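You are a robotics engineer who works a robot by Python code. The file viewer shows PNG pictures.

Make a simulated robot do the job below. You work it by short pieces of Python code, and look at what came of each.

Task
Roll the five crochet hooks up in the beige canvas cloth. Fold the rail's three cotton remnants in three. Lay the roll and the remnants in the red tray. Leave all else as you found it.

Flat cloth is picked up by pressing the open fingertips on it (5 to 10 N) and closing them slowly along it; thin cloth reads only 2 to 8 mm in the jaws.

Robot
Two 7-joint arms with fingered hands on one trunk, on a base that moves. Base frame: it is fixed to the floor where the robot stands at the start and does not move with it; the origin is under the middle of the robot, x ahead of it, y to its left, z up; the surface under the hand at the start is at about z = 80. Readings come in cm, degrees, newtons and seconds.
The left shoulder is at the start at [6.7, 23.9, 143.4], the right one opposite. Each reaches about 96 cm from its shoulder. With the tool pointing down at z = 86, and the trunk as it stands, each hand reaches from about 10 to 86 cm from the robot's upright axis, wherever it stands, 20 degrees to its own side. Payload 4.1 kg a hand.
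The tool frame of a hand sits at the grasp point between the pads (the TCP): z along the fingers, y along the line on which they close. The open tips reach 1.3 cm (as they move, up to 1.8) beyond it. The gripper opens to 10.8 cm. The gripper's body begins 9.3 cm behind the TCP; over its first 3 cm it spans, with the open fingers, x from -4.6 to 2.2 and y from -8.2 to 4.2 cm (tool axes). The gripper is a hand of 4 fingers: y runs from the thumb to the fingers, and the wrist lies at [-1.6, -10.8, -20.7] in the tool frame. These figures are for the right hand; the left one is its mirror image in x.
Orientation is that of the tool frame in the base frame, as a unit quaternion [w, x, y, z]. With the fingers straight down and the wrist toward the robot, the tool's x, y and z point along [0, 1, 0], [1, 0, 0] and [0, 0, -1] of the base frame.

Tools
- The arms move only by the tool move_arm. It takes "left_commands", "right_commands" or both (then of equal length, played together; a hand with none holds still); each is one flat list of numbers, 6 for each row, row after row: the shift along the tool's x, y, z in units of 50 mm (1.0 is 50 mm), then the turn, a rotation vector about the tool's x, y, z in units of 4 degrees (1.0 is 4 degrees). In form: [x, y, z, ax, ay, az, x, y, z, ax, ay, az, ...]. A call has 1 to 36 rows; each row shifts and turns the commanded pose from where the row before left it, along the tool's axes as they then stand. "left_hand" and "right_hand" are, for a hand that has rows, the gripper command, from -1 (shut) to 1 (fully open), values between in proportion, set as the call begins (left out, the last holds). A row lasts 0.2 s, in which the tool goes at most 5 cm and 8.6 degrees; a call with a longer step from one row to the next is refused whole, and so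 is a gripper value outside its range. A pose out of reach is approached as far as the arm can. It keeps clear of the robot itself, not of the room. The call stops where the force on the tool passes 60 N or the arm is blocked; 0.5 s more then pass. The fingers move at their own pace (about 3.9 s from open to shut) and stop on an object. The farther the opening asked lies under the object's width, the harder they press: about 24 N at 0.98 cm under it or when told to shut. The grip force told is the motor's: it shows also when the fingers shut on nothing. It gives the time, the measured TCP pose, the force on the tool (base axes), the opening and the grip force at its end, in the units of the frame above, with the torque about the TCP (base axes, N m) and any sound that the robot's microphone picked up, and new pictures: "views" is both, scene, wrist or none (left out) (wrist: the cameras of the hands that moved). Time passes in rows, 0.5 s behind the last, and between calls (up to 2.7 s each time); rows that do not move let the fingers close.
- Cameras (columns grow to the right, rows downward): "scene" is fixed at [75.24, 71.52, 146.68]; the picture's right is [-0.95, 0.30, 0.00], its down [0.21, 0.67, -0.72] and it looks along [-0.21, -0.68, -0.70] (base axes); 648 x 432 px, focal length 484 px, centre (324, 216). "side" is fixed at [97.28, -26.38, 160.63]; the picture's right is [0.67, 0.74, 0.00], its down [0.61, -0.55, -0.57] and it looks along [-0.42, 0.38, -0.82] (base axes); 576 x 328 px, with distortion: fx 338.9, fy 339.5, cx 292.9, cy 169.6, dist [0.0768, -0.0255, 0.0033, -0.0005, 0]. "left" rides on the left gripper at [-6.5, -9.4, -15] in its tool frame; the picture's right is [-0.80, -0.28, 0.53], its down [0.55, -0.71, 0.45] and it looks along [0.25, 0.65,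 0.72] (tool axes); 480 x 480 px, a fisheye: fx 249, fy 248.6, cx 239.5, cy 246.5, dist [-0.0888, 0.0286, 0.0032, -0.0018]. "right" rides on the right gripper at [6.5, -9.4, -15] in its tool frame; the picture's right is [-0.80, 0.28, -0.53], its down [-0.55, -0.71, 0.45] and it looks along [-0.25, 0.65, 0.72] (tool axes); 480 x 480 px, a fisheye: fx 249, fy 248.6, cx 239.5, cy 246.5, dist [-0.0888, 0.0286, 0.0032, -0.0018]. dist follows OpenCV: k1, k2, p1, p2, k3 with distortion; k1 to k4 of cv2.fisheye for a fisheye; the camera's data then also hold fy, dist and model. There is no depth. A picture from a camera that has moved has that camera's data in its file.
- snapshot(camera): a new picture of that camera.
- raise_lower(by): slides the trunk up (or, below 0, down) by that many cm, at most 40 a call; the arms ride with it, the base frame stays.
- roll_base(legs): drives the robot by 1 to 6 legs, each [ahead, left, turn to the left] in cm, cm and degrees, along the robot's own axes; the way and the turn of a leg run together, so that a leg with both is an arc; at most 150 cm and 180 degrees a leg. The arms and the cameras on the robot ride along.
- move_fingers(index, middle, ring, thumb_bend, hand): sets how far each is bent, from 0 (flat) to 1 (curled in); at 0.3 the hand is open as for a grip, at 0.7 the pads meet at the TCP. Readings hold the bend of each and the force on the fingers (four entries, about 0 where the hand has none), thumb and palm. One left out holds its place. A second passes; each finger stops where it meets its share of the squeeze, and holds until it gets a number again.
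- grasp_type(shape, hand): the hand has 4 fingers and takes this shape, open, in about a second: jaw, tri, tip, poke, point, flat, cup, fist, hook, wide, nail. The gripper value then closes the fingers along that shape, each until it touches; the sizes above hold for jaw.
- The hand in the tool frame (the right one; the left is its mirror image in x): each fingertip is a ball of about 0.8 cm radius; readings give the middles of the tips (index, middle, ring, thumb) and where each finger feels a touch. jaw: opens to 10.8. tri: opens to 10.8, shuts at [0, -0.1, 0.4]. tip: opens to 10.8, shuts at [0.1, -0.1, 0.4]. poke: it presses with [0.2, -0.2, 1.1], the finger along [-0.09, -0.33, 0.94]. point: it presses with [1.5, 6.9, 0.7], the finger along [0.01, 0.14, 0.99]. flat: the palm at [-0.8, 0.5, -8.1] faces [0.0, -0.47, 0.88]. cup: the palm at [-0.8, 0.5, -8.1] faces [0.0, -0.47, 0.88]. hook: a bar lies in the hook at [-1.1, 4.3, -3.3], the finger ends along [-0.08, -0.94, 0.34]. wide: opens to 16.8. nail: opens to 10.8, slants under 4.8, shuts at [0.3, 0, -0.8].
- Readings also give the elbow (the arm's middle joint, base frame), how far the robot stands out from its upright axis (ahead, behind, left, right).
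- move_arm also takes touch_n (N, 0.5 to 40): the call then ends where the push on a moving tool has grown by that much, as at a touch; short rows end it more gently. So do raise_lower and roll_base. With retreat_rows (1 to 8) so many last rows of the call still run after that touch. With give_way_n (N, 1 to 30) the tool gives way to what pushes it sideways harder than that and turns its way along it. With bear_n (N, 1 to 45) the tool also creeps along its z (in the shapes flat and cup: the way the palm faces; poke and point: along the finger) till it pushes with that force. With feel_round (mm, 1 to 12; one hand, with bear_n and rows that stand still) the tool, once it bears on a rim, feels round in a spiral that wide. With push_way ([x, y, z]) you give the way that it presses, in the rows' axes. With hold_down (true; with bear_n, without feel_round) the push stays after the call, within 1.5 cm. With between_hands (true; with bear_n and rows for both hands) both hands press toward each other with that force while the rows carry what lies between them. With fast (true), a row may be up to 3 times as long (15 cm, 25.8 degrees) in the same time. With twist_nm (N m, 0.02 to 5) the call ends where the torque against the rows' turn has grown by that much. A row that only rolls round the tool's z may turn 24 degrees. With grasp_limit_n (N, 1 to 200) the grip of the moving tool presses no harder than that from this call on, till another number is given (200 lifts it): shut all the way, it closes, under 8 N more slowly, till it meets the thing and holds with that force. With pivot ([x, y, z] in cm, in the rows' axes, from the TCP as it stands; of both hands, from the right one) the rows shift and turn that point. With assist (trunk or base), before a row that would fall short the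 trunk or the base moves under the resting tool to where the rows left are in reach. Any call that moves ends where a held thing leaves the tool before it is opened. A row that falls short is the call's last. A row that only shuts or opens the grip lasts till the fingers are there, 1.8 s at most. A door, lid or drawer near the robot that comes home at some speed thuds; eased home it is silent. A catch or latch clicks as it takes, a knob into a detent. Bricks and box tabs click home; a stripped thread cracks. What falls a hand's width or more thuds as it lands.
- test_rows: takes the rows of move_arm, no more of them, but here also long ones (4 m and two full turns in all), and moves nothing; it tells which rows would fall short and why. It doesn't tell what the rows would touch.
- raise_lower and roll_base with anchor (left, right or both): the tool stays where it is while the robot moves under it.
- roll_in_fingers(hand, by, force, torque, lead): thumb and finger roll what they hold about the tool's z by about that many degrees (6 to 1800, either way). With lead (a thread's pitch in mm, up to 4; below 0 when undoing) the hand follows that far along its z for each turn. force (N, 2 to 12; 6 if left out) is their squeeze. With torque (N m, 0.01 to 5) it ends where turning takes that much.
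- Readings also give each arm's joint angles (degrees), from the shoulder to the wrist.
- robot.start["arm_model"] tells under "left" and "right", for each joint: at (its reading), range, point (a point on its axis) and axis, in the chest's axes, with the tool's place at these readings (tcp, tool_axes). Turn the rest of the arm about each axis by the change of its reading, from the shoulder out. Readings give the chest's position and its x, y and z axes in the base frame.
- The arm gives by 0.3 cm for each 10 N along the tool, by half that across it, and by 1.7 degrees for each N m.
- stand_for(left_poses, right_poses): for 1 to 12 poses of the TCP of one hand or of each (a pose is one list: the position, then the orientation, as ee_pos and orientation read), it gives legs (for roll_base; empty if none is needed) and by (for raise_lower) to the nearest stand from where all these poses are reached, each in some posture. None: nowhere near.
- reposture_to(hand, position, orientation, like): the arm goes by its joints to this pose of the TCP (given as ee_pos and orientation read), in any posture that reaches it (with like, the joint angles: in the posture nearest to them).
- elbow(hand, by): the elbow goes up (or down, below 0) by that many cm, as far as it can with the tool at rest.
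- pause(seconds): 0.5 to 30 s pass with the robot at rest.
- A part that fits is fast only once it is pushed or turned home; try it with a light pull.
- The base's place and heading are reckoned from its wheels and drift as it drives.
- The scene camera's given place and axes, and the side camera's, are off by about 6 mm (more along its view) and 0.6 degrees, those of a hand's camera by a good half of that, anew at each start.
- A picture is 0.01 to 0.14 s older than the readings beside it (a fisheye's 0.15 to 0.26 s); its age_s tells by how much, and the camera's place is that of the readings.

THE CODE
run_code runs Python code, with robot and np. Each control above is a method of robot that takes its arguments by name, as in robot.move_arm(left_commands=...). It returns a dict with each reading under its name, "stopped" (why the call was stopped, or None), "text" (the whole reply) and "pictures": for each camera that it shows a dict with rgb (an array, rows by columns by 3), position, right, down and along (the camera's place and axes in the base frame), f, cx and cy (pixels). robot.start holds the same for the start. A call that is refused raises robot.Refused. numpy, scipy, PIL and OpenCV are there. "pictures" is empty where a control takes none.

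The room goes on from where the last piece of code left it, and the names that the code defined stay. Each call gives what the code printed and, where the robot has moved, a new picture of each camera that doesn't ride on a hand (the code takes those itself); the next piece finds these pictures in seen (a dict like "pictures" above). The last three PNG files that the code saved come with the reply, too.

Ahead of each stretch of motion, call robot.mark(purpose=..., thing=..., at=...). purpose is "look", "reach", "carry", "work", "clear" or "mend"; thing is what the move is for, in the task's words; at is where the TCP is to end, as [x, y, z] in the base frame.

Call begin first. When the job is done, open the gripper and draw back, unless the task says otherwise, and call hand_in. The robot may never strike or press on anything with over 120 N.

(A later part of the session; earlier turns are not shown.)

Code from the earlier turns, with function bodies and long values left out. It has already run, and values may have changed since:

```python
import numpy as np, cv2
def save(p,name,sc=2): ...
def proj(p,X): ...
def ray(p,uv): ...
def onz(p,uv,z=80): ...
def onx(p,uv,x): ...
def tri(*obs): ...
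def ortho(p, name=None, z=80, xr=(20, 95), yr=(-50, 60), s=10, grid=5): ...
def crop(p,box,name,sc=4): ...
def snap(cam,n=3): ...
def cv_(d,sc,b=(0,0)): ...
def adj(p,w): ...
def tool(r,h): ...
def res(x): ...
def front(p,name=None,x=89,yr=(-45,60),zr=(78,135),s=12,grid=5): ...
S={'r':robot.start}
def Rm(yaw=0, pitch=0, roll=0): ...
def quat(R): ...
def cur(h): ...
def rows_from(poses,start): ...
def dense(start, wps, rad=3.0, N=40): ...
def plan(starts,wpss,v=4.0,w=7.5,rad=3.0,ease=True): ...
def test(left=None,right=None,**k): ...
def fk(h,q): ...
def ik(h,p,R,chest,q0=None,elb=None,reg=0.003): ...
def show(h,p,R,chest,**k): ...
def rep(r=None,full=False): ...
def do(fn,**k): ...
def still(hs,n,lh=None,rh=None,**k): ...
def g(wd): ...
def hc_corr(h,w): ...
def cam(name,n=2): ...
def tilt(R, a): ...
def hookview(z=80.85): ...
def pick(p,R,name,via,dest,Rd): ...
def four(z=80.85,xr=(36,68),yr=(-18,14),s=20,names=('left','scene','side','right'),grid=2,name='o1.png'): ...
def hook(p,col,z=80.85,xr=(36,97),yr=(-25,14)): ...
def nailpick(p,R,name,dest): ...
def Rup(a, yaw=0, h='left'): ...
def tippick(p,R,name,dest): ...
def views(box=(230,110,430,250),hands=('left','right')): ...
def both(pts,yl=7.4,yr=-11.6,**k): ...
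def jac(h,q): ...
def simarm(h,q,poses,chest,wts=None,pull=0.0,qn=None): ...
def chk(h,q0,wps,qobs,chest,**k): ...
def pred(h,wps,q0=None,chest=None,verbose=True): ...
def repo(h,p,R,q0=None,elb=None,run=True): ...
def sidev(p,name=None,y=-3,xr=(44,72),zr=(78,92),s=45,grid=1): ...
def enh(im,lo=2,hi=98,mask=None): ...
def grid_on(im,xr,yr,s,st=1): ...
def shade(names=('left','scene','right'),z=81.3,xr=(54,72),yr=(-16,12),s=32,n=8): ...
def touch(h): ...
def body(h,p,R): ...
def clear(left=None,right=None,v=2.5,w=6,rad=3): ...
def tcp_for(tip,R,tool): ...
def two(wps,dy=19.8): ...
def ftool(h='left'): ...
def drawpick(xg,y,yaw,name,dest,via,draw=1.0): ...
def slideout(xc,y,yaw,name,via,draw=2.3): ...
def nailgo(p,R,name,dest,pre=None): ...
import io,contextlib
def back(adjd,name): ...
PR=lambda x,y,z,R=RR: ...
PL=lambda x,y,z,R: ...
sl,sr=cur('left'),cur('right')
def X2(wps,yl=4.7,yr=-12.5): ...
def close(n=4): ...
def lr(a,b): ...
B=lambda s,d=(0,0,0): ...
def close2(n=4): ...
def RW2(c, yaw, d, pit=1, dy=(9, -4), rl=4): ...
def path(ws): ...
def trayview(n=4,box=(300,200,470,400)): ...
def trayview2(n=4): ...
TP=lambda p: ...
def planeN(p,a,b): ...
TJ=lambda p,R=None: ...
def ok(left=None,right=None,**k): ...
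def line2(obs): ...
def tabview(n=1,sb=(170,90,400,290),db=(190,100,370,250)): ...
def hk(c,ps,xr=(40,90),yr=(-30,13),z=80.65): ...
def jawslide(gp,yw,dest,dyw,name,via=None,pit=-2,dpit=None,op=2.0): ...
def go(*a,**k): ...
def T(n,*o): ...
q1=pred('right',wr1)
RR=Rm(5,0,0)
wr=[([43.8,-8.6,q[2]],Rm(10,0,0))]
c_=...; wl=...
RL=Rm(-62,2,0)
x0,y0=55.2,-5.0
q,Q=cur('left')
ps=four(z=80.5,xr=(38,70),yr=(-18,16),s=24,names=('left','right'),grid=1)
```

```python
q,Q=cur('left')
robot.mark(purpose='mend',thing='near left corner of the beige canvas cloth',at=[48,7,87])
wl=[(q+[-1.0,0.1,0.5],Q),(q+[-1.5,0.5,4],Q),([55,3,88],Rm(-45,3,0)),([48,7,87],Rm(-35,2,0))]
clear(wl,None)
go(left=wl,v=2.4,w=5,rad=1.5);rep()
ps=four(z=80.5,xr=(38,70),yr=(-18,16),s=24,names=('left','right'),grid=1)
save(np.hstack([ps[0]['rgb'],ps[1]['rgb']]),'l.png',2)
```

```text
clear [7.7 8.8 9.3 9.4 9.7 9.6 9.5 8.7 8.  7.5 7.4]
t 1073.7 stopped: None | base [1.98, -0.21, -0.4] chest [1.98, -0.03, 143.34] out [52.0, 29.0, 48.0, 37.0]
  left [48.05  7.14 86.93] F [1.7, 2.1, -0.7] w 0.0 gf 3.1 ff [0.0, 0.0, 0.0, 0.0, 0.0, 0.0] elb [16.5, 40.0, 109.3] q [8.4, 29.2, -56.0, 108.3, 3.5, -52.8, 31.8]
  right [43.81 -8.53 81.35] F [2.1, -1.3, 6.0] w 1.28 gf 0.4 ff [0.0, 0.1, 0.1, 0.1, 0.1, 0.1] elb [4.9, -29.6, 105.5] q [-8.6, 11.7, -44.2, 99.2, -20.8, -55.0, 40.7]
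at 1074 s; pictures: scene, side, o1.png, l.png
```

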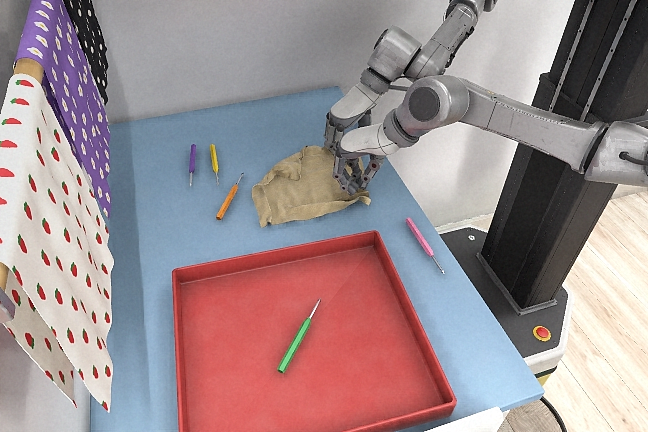

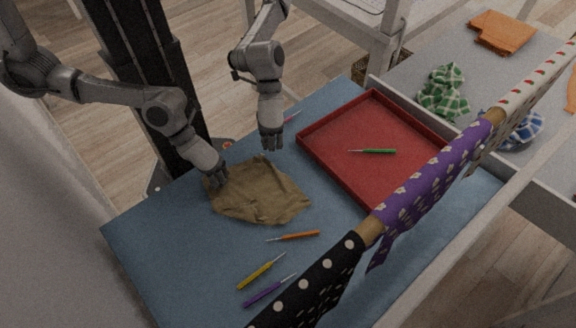

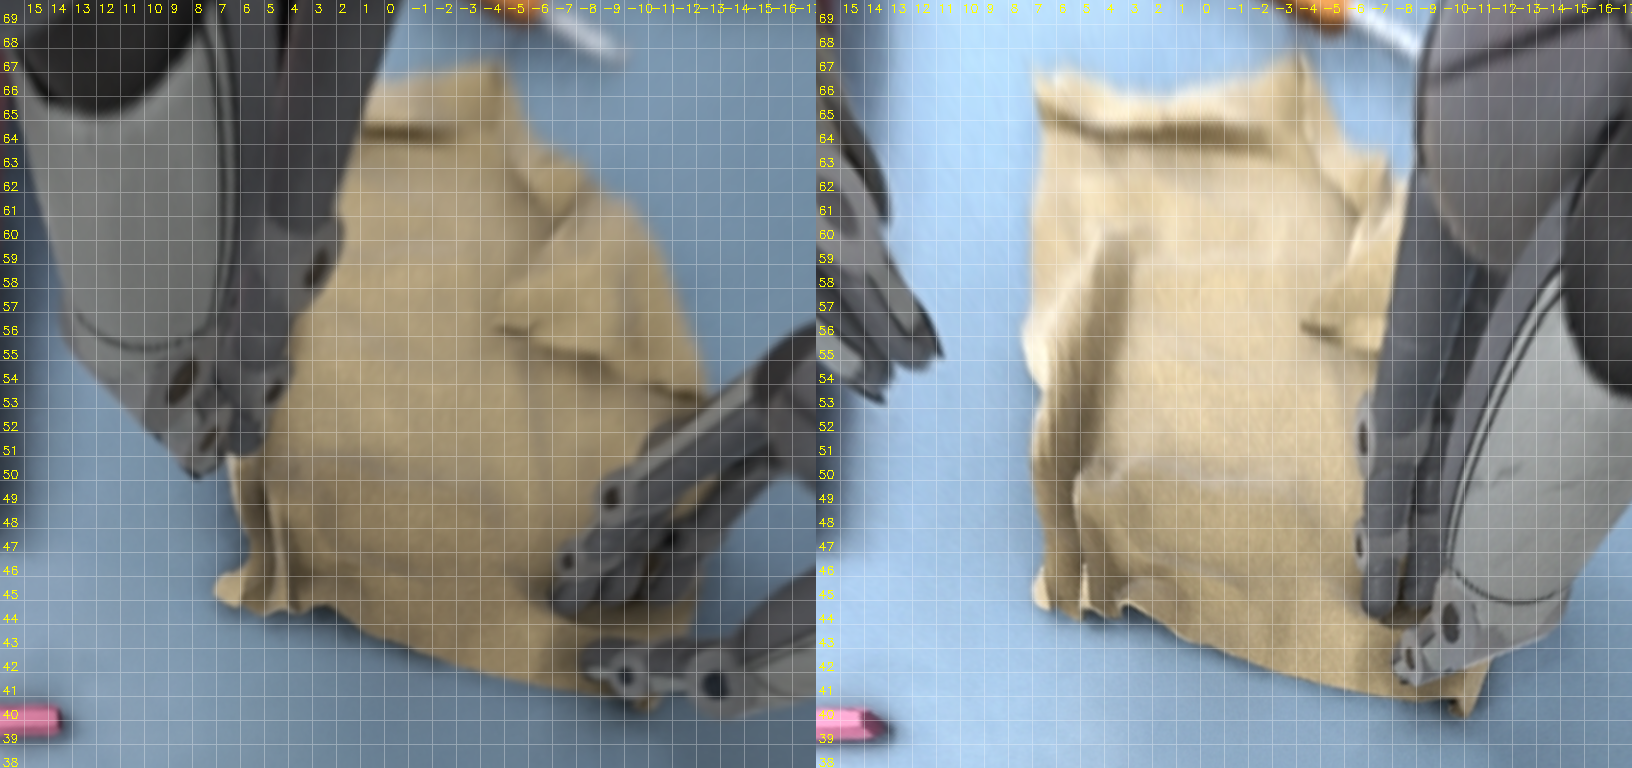

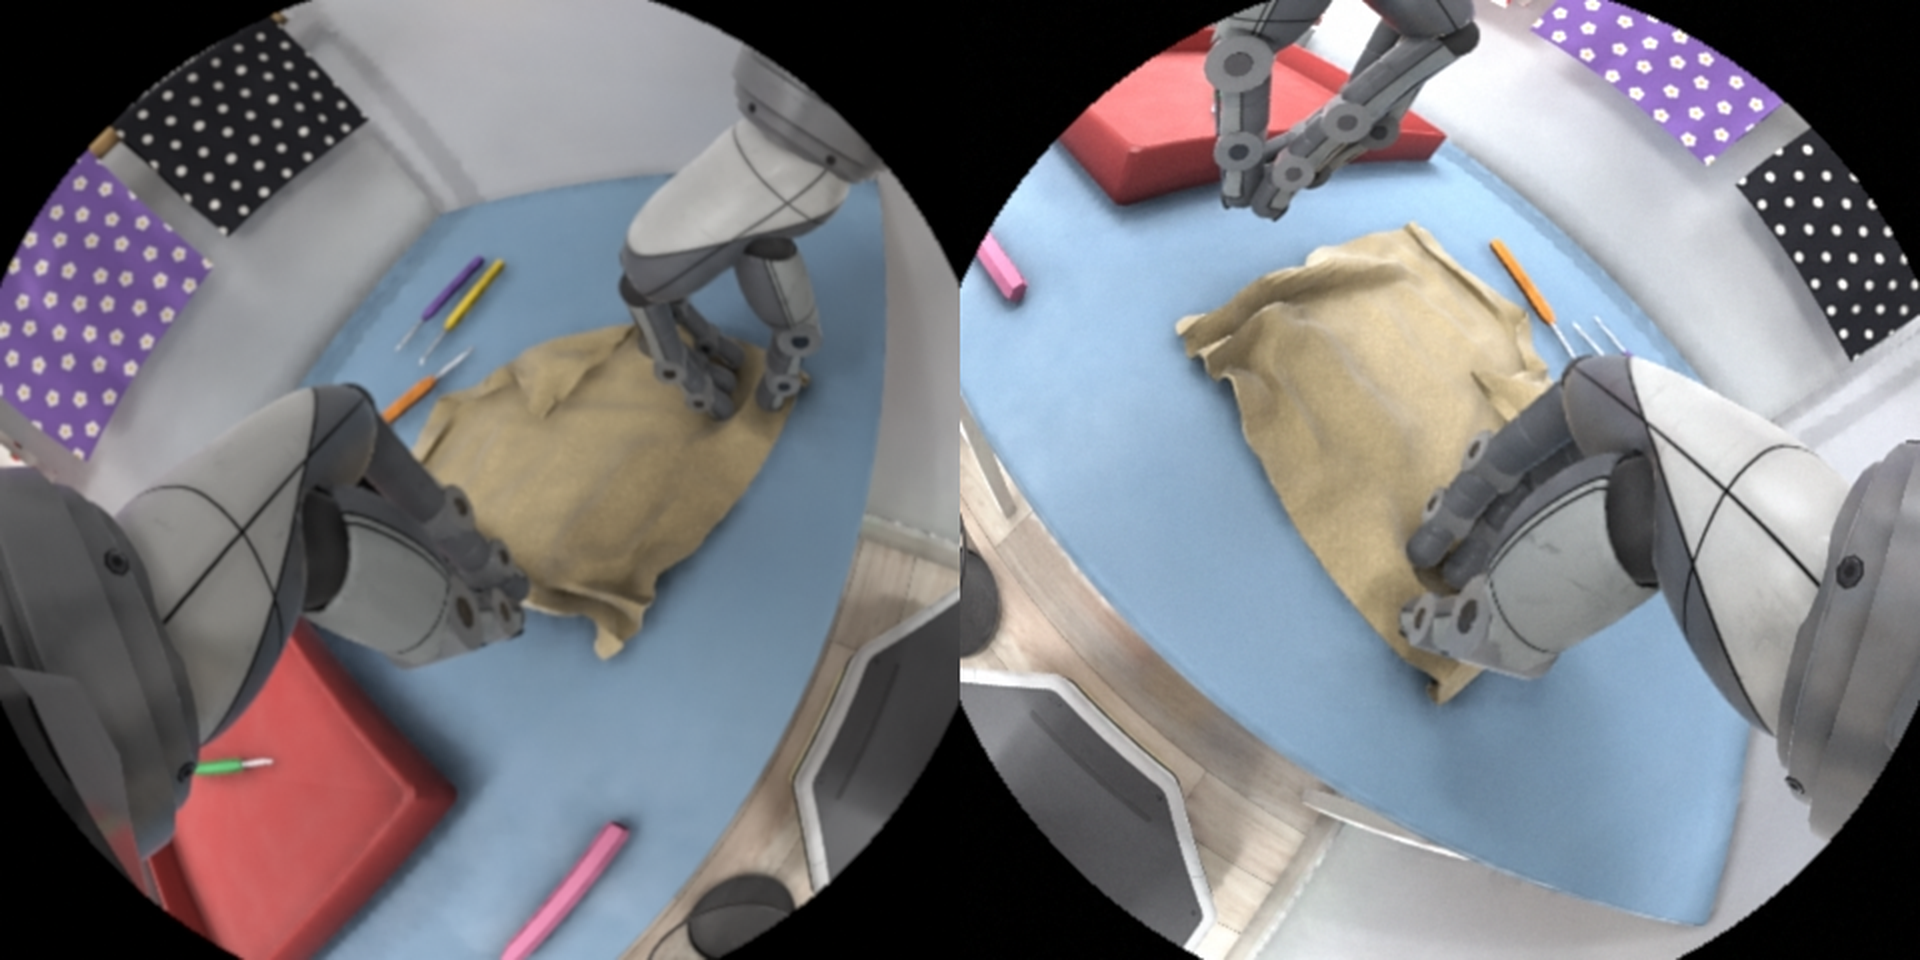

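```python
RL=Rm(-35,1,0)
robot.mark(purpose='mend',thing='near left corner of the beige canvas cloth',at=[42.6,11.2,81.4])
wl=[([46.0,6.5,84],RL),([45.9,6.3,81.7],RL)];clear(wl,None)
go(left=wl,v=1.8,w=5,rad=1.0)
still(['left'],2,bear_n=3.5);q,Q=cur('left');print(q)
go(left=[([42.7,11.2,q[2]],RL)],v=0.8,bear_n=3.5,hold_down=True);rep()
ps=four(z=80.5,xr=(38,70),yr=(-18,16),s=24,names=('left','right'),grid=1)
save(np.hstack([ps[0]['rgb'],ps[1]['rgb']]),'l.png',2)
```

```text
clear [6.9 5.9 5.2 5. ]
[45.9   6.32 81.64]
t 1079.0 stopped: None | base [1.98, -0.21, -0.4] chest [1.91, -0.03, 143.36] out [48.0, 29.0, 50.0, 37.0]
  left [42.71 11.1  81.4 ] F [1.8, -3.6, 2.9] w 0.0 gf 9.7 ff [0.1, 0.0, 0.0, 0.1, 0.0, 0.1] elb [11.1, 42.0, 109.6] q [0.6, 32.3, -56.6, 104.9, -1.6, -43.7, 32.2]
  right [43.75 -8.4  81.35] F [1.8, 1.6, 5.0] w 1.25 gf 0.5 ff [0.1, 0.0, 0.1, 0.1, 0.0, 0.0] elb [4.9, -29.5, 105.5] q [-8.6, 11.6, -44.3, 99.1, -20.7, -54.9, 40.7]
at 1079 s; pictures: scene, side, o1.png, l.png
```

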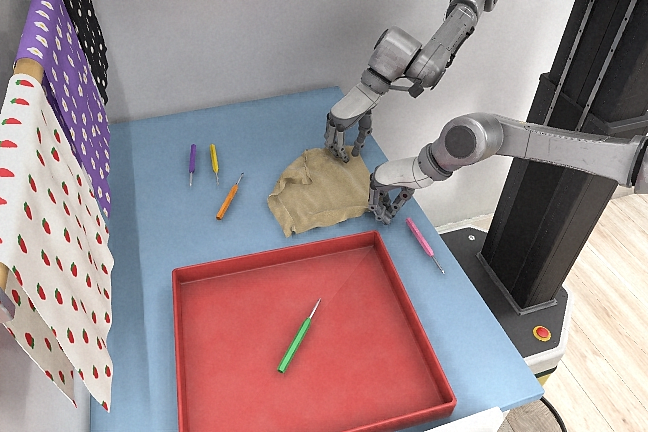

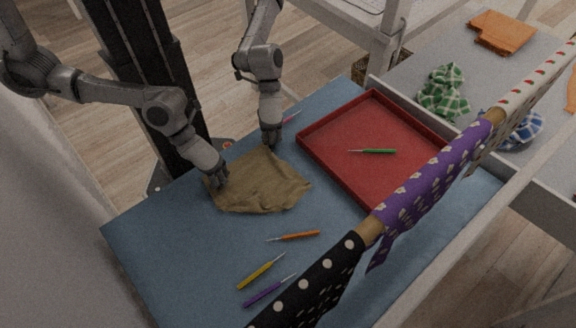

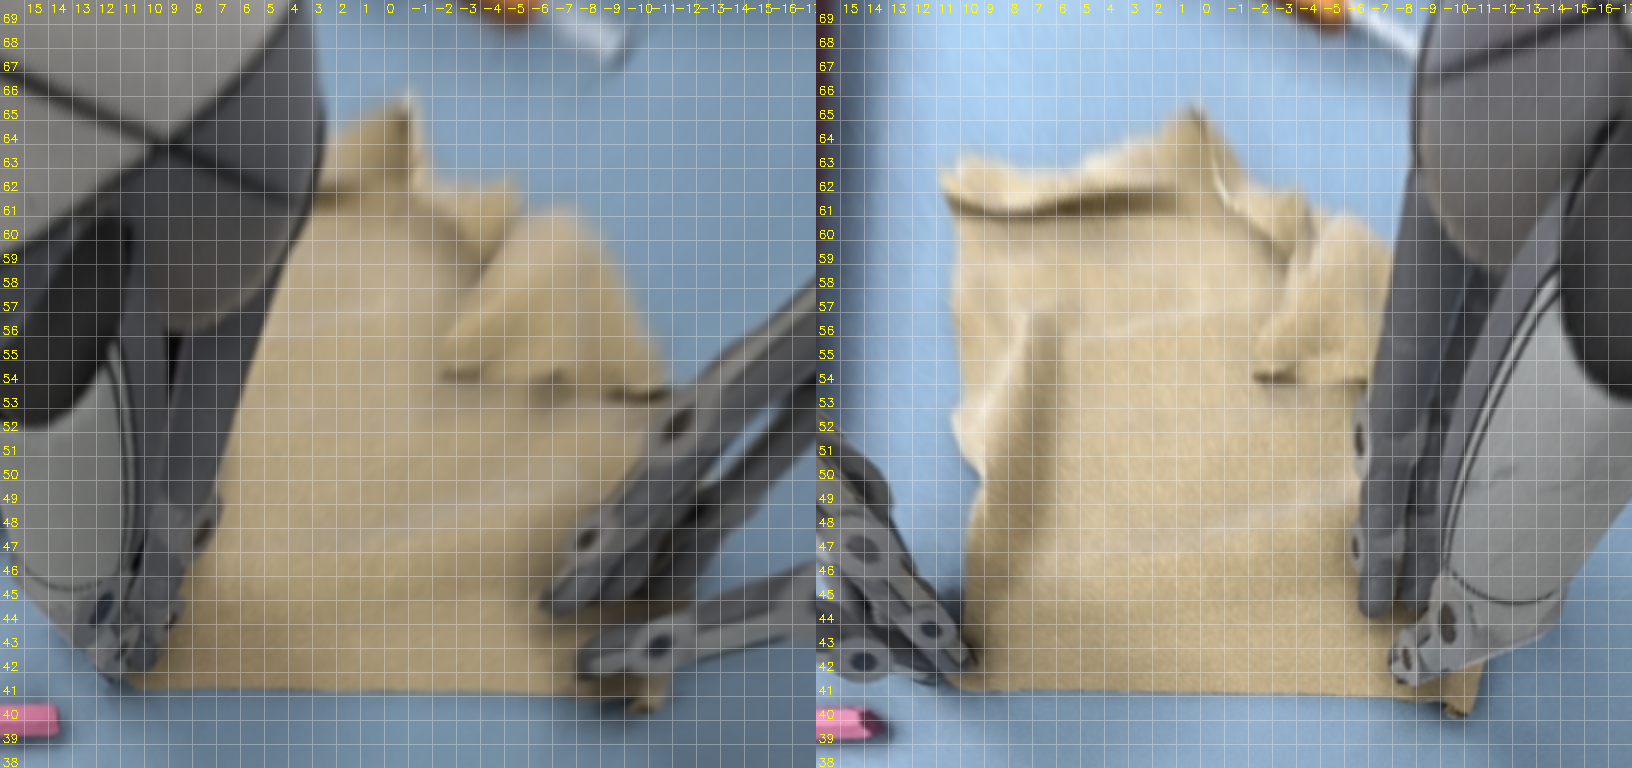

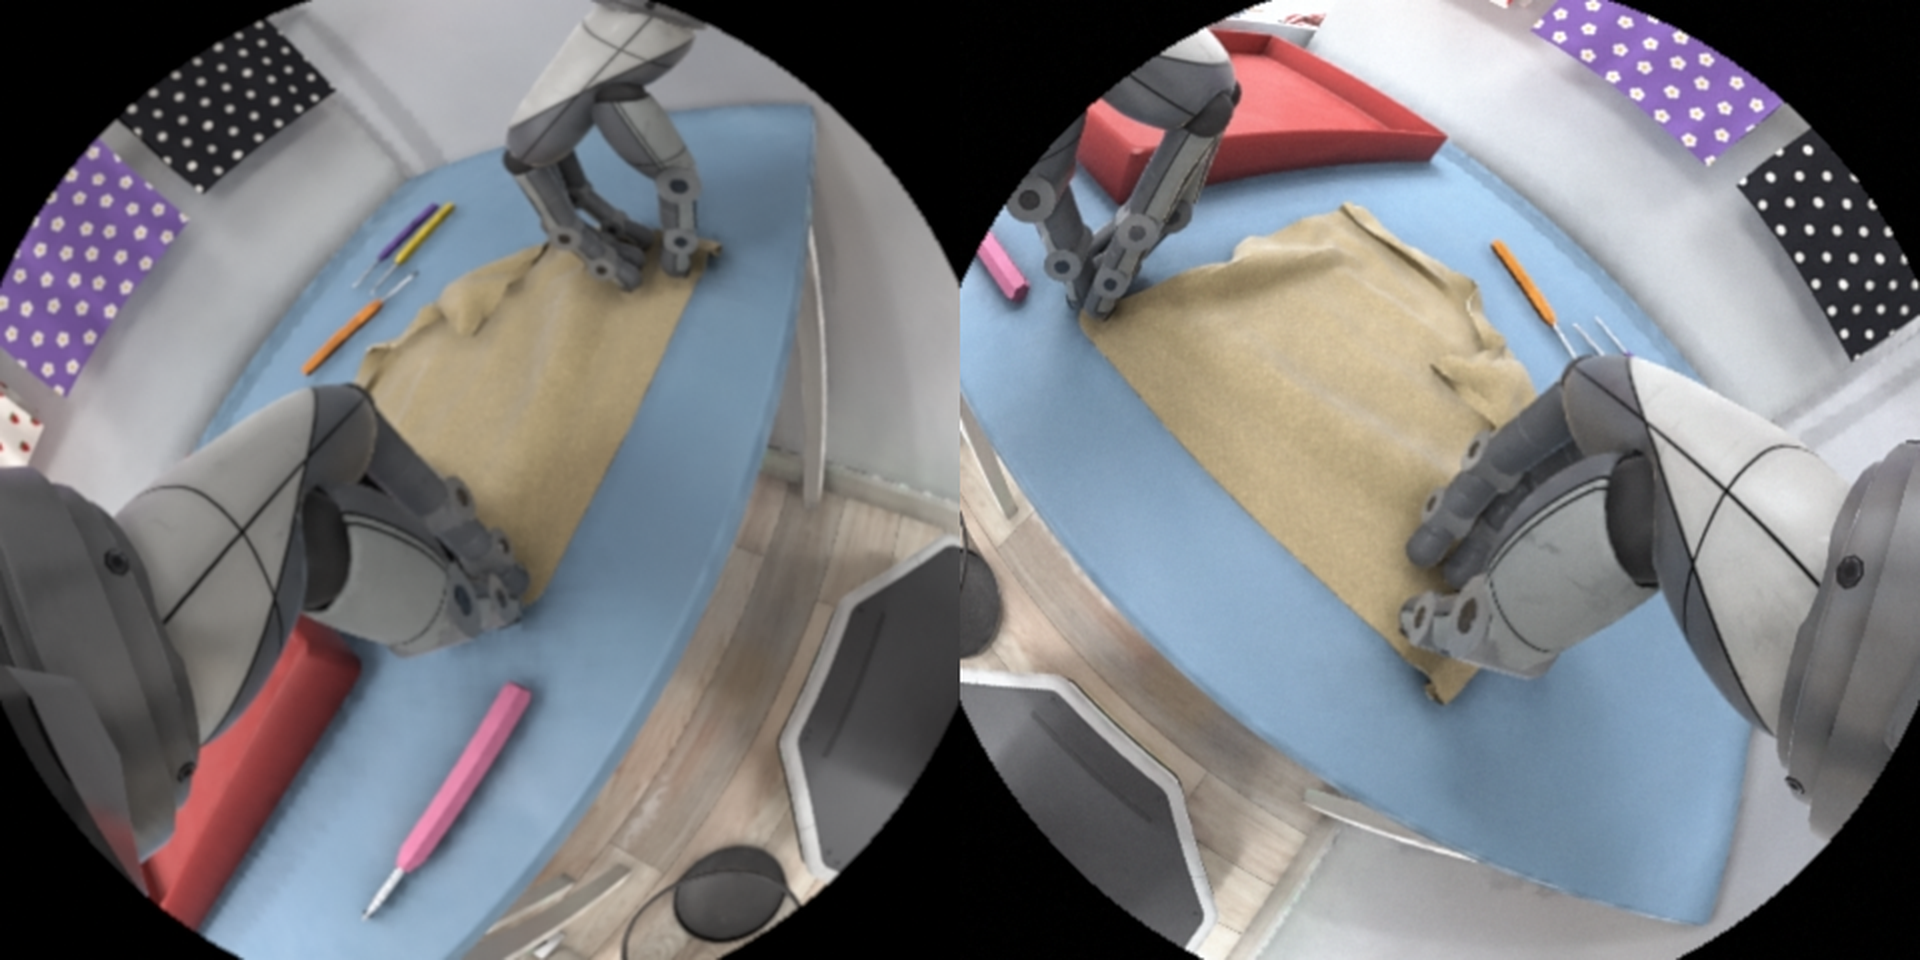

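```python
q,Q=cur('right')
robot.mark(purpose='mend',thing='far right corner of the beige canvas cloth',at=[62.3,-17.5,81.5])
go(right=[(q+[0.1,0.3,0.6],Q),(q+[0.8,0.5,3.5],Q)],rh=-1,grasp_limit_n=10,v=1.6,rad=0.3,ease=False)
RR=Rm(-5,1,0)
q1=repo('right',[55.0,-4.2,85],RR,q0=[5,-10,-15,90,0,-60,10],elb=-12,run=False)
wr=[([55.2,-4.1,81.7],RR),([62.3,-17.5,81.5],Rm(-12,1,0))];pred('right',wr,q0=q1)
sl=cur('left');print('clear',min(np.linalg.norm(p-q_)-r1-r2 for p,r1 in body('left',*sl) for q_,r2 in body('right',np.array([55.2,-4.1,81.7]),RR)))
ps=four(z=80.5,xr=(38,70),yr=(-18,16),s=24,names=('left','scene'),grid=1)
```

```text
> stopped in row 3 (right hand): the held thing left the tool; the commanded pose is now the measured one
STOPPED: stopped in row 3 (right hand): the held thing left the tool; the commanded pose is now the measured one
t 1080.2 stopped: stopped in row 3 (right hand): the held thing left the tool; the commanded pose is now the measured one | base [1.98, -0.21, -0.4] chest [1.96, -0.03, 143.36] out [48.0, 29.0, 50.0, 37.0]
  left [42.73 11.23 81.36] F [2.0, 0.2, 3.1] w 0.0 gf 10.3 ff [0.0, 0.0, 0.1, 0.0, 0.1, 0.0] elb [11.0, 42.1, 109.7] q [0.6, 32.4, -56.6, 104.9, -1.7, -43.9, 32.2]
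  right [44.45 -8.15 84.32] F [1.1, -2.4, -3.3] w 0.0 gf 3.9 ff [0.1, 0.0, 0.1, 0.0, 0.1, 0.1] elb [5.5, -29.5, 105.5] q [-7.7, 11.6, -44.2, 104.0, -18.9, -60.2, 38.6]
Traceback (most recent call last):
  File "code354", line 3, in <module>
    go(right=[(q+[0.1,0.3,0.6],Q),(q+[0.8,0.5,3.5],Q)],rh=-1,grasp_limit_n=10,v=1.6,rad=0.3,ease=False)
    ~~^^^^^^^^^^^^^^^^^^^^^^^^^^^^^^^^^^^^^^^^^^^^^^^^^^^^^^^^^^^^^^^^^^^^^^^^^^^^^^^^^^^^^^^^^^^^^^^^^
  File "code301", line 5, in go
    print('STOPPED:',r['stopped']);rep();raise RuntimeError('stopped')
                                         ^^^^^^^^^^^^^^^^^^^^^^^^^^^^^
RuntimeError: stopped
at 1080 s; pictures: scene, side
```

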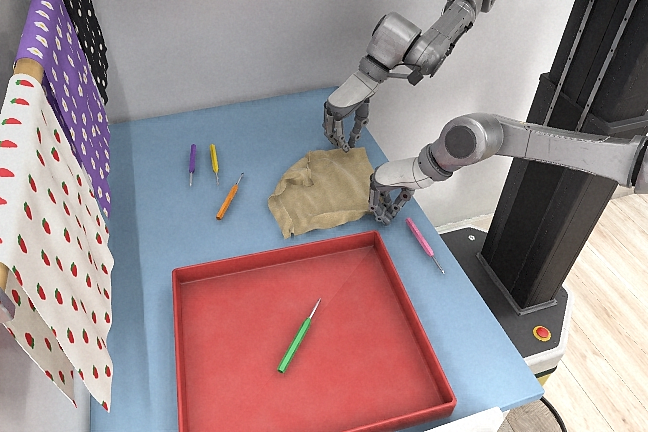

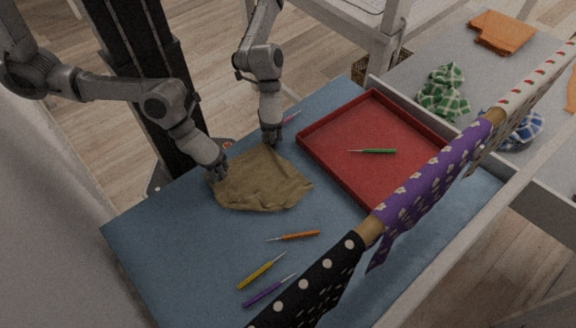

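```python
RR=Rm(-5,1,0)
q1=repo('right',[55.0,-4.2,85],RR,q0=[5,-10,-15,90,0,-60,10],elb=-12,run=False)
wr=[([55.2,-4.1,81.7],RR),([62.3,-17.5,81.5],Rm(-12,1,0))];pred('right',wr,q0=q1)
sl=cur('left');print('clear',min(np.linalg.norm(p-q_)-r1-r2 for p,r1 in body('left',*sl) for q_,r2 in body('right',np.array([55.2,-4.1,81.7]),RR)))
ps=four(z=80.5,xr=(38,70),yr=(-18,16),s=18,names=('left','scene','side','right'),grid=2)
```

```text
right q [ -1. -17. -21.  84. -35. -56.  33.] err 0.00 tcp lo [44.3 -8.  84.5] hi [55.  -4.2 85.4] elbow y -29.5 -12.0 wrist y -11.5 -4.8
right q [  9.  -6. -10.  74. -25. -51.  34.] elbow [ 17.8 -18.8 106.4] elbow y range -18.8 -12.1 zmin 106.3 wrist y -16.8 -4.8 zmin 102.0
clear 5.012431251124218
at 1080 s; pictures: o1.png
```

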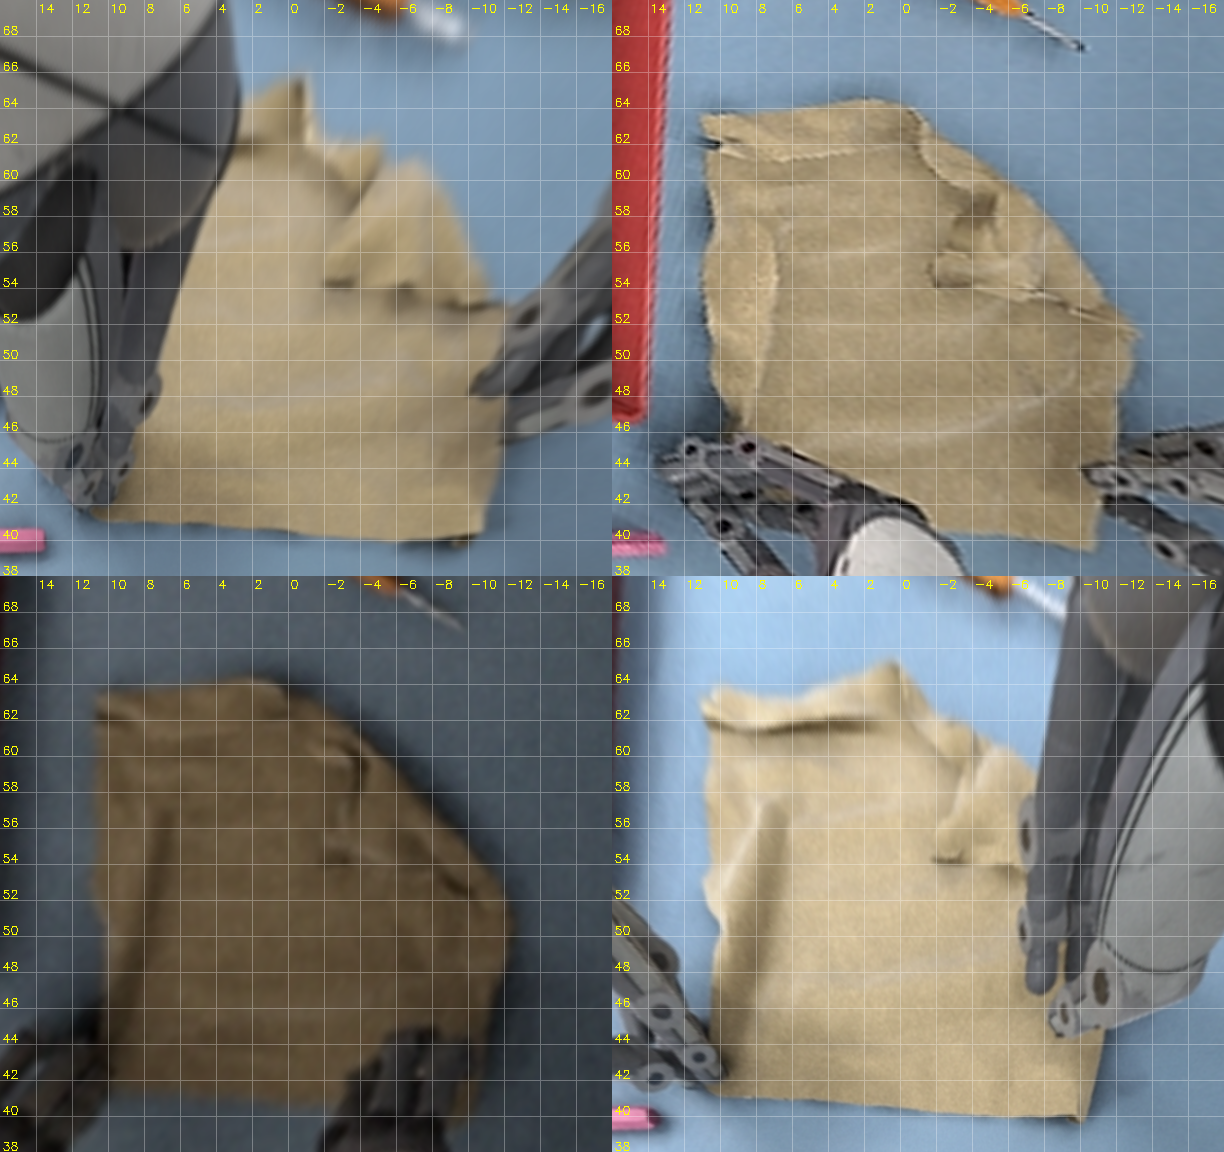

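```python
RR=Rm(-3,1,0)
sl=cur('left');print('clear',min(np.linalg.norm(p-q_)-r1-r2 for p,r1 in body('left',*sl) for q_,r2 in body('right',np.array([55.0,-3.2,81.7]),RR)))
r=repo('right',[54.9,-3.3,84.6],RR,q0=[5,-10,-15,90,0,-60,10],elb=-13);print(r['stopped'],S['r']['right_elbow'])
go(right=[([55.1,-3.3,81.75],RR)],v=1.5)
still(['right'],2,bear_n=2.5);q,Q=cur('right');print(q,S['r']['right_elbow'])
go(right=[([64.3,-13.2,q[2]],Rm(-8,1,0))],v=1.0,bear_n=2.5);rep()
ps=four(z=80.5,xr=(38,70),yr=(-18,16),s=18,names=('left','scene','side','right'),grid=2)
```

```text
clear 4.45995190373784
right q [ -0. -15. -23.  83. -34. -56.  34.] err 0.00 tcp lo [44.3 -8.  84.5] hi [54.9 -3.3 85. ] elbow y -29.5 -12.9 wrist y -11.5 -4.3
None [14.5, -21.1, 105.5]
[55.14 -3.32 81.45] [16.5, -23.9, 105.7]
t 1086.7 stopped: None | base [1.98, -0.21, -0.4] chest [2.03, 0.0, 143.37] out [67.0, 29.0, 50.0, 35.0]
  left [42.67 11.28 81.36] F [3.5, -0.7, 3.2] w 0.0 gf 10.1 ff [0.0, 0.0, 0.0, 0.0, 0.0, 0.0] elb [10.7, 42.1, 109.6] q [0.1, 32.3, -56.4, 104.9, -2.4, -43.3, 32.2]
  right [ 64.35 -13.12  81.44] F [-1.6, -1.2, 2.0] w 0.0 gf 10.0 ff [0.0, 0.0, 0.0, 0.0, 0.0, 0.0] elb [22.7, -27.2, 107.6] q [17.0, 8.5, -36.6, 71.3, -14.3, -54.4, 56.7]
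at 1087 s; pictures: scene, side, o1.png
```

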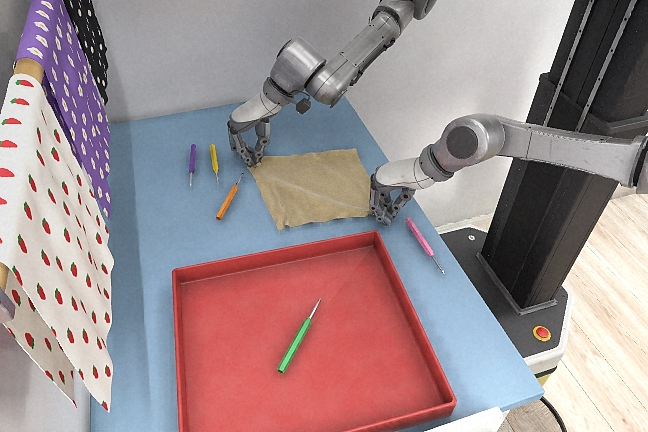

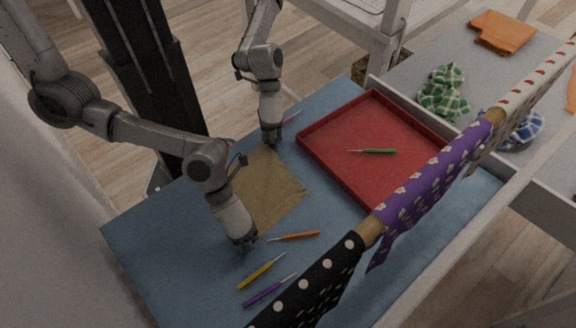

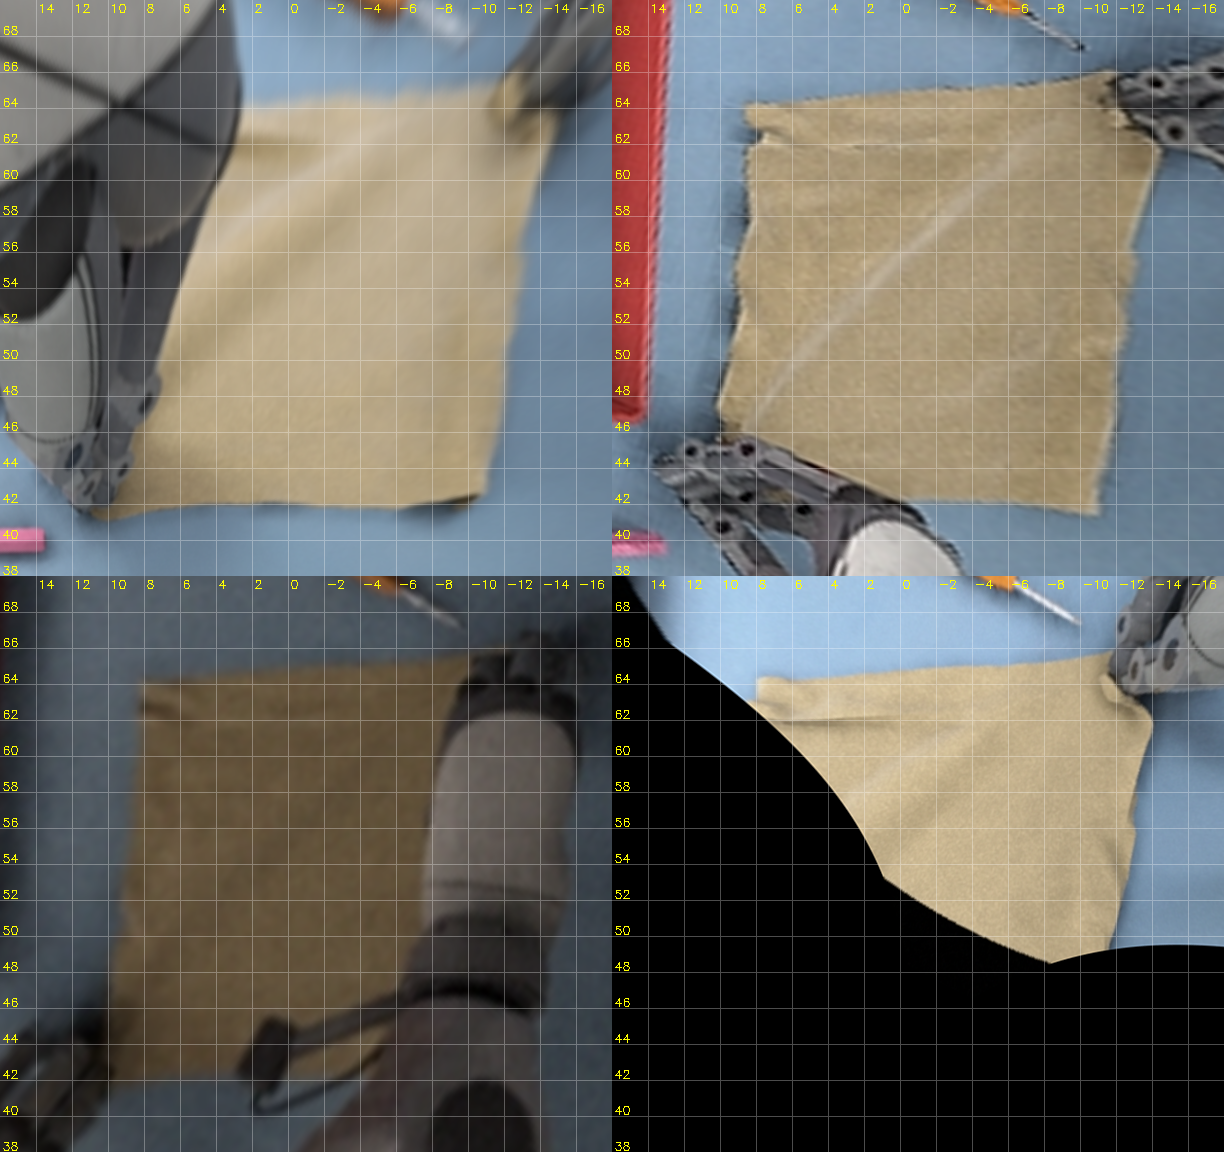

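```python
pl=cam('left',8);pr=cam('right',6);Sx=cam('scene',8)
q=dict(pl);q['rgb']=np.clip((pl['rgb']/255.)**0.6*300,0,255).astype(np.uint8);crop(q,(285,105,385,205),'l.png',11)
q=dict(pr);q['rgb']=np.clip((pr['rgb']/255.)**0.9*260,0,255).astype(np.uint8);crop(q,(100,270,280,480),'c2.png',6)
crop(Sx,(240,135,390,240),'c1.png',10)
```

```text
at 1087 s; pictures: l.png, c2.png, c1.png
```

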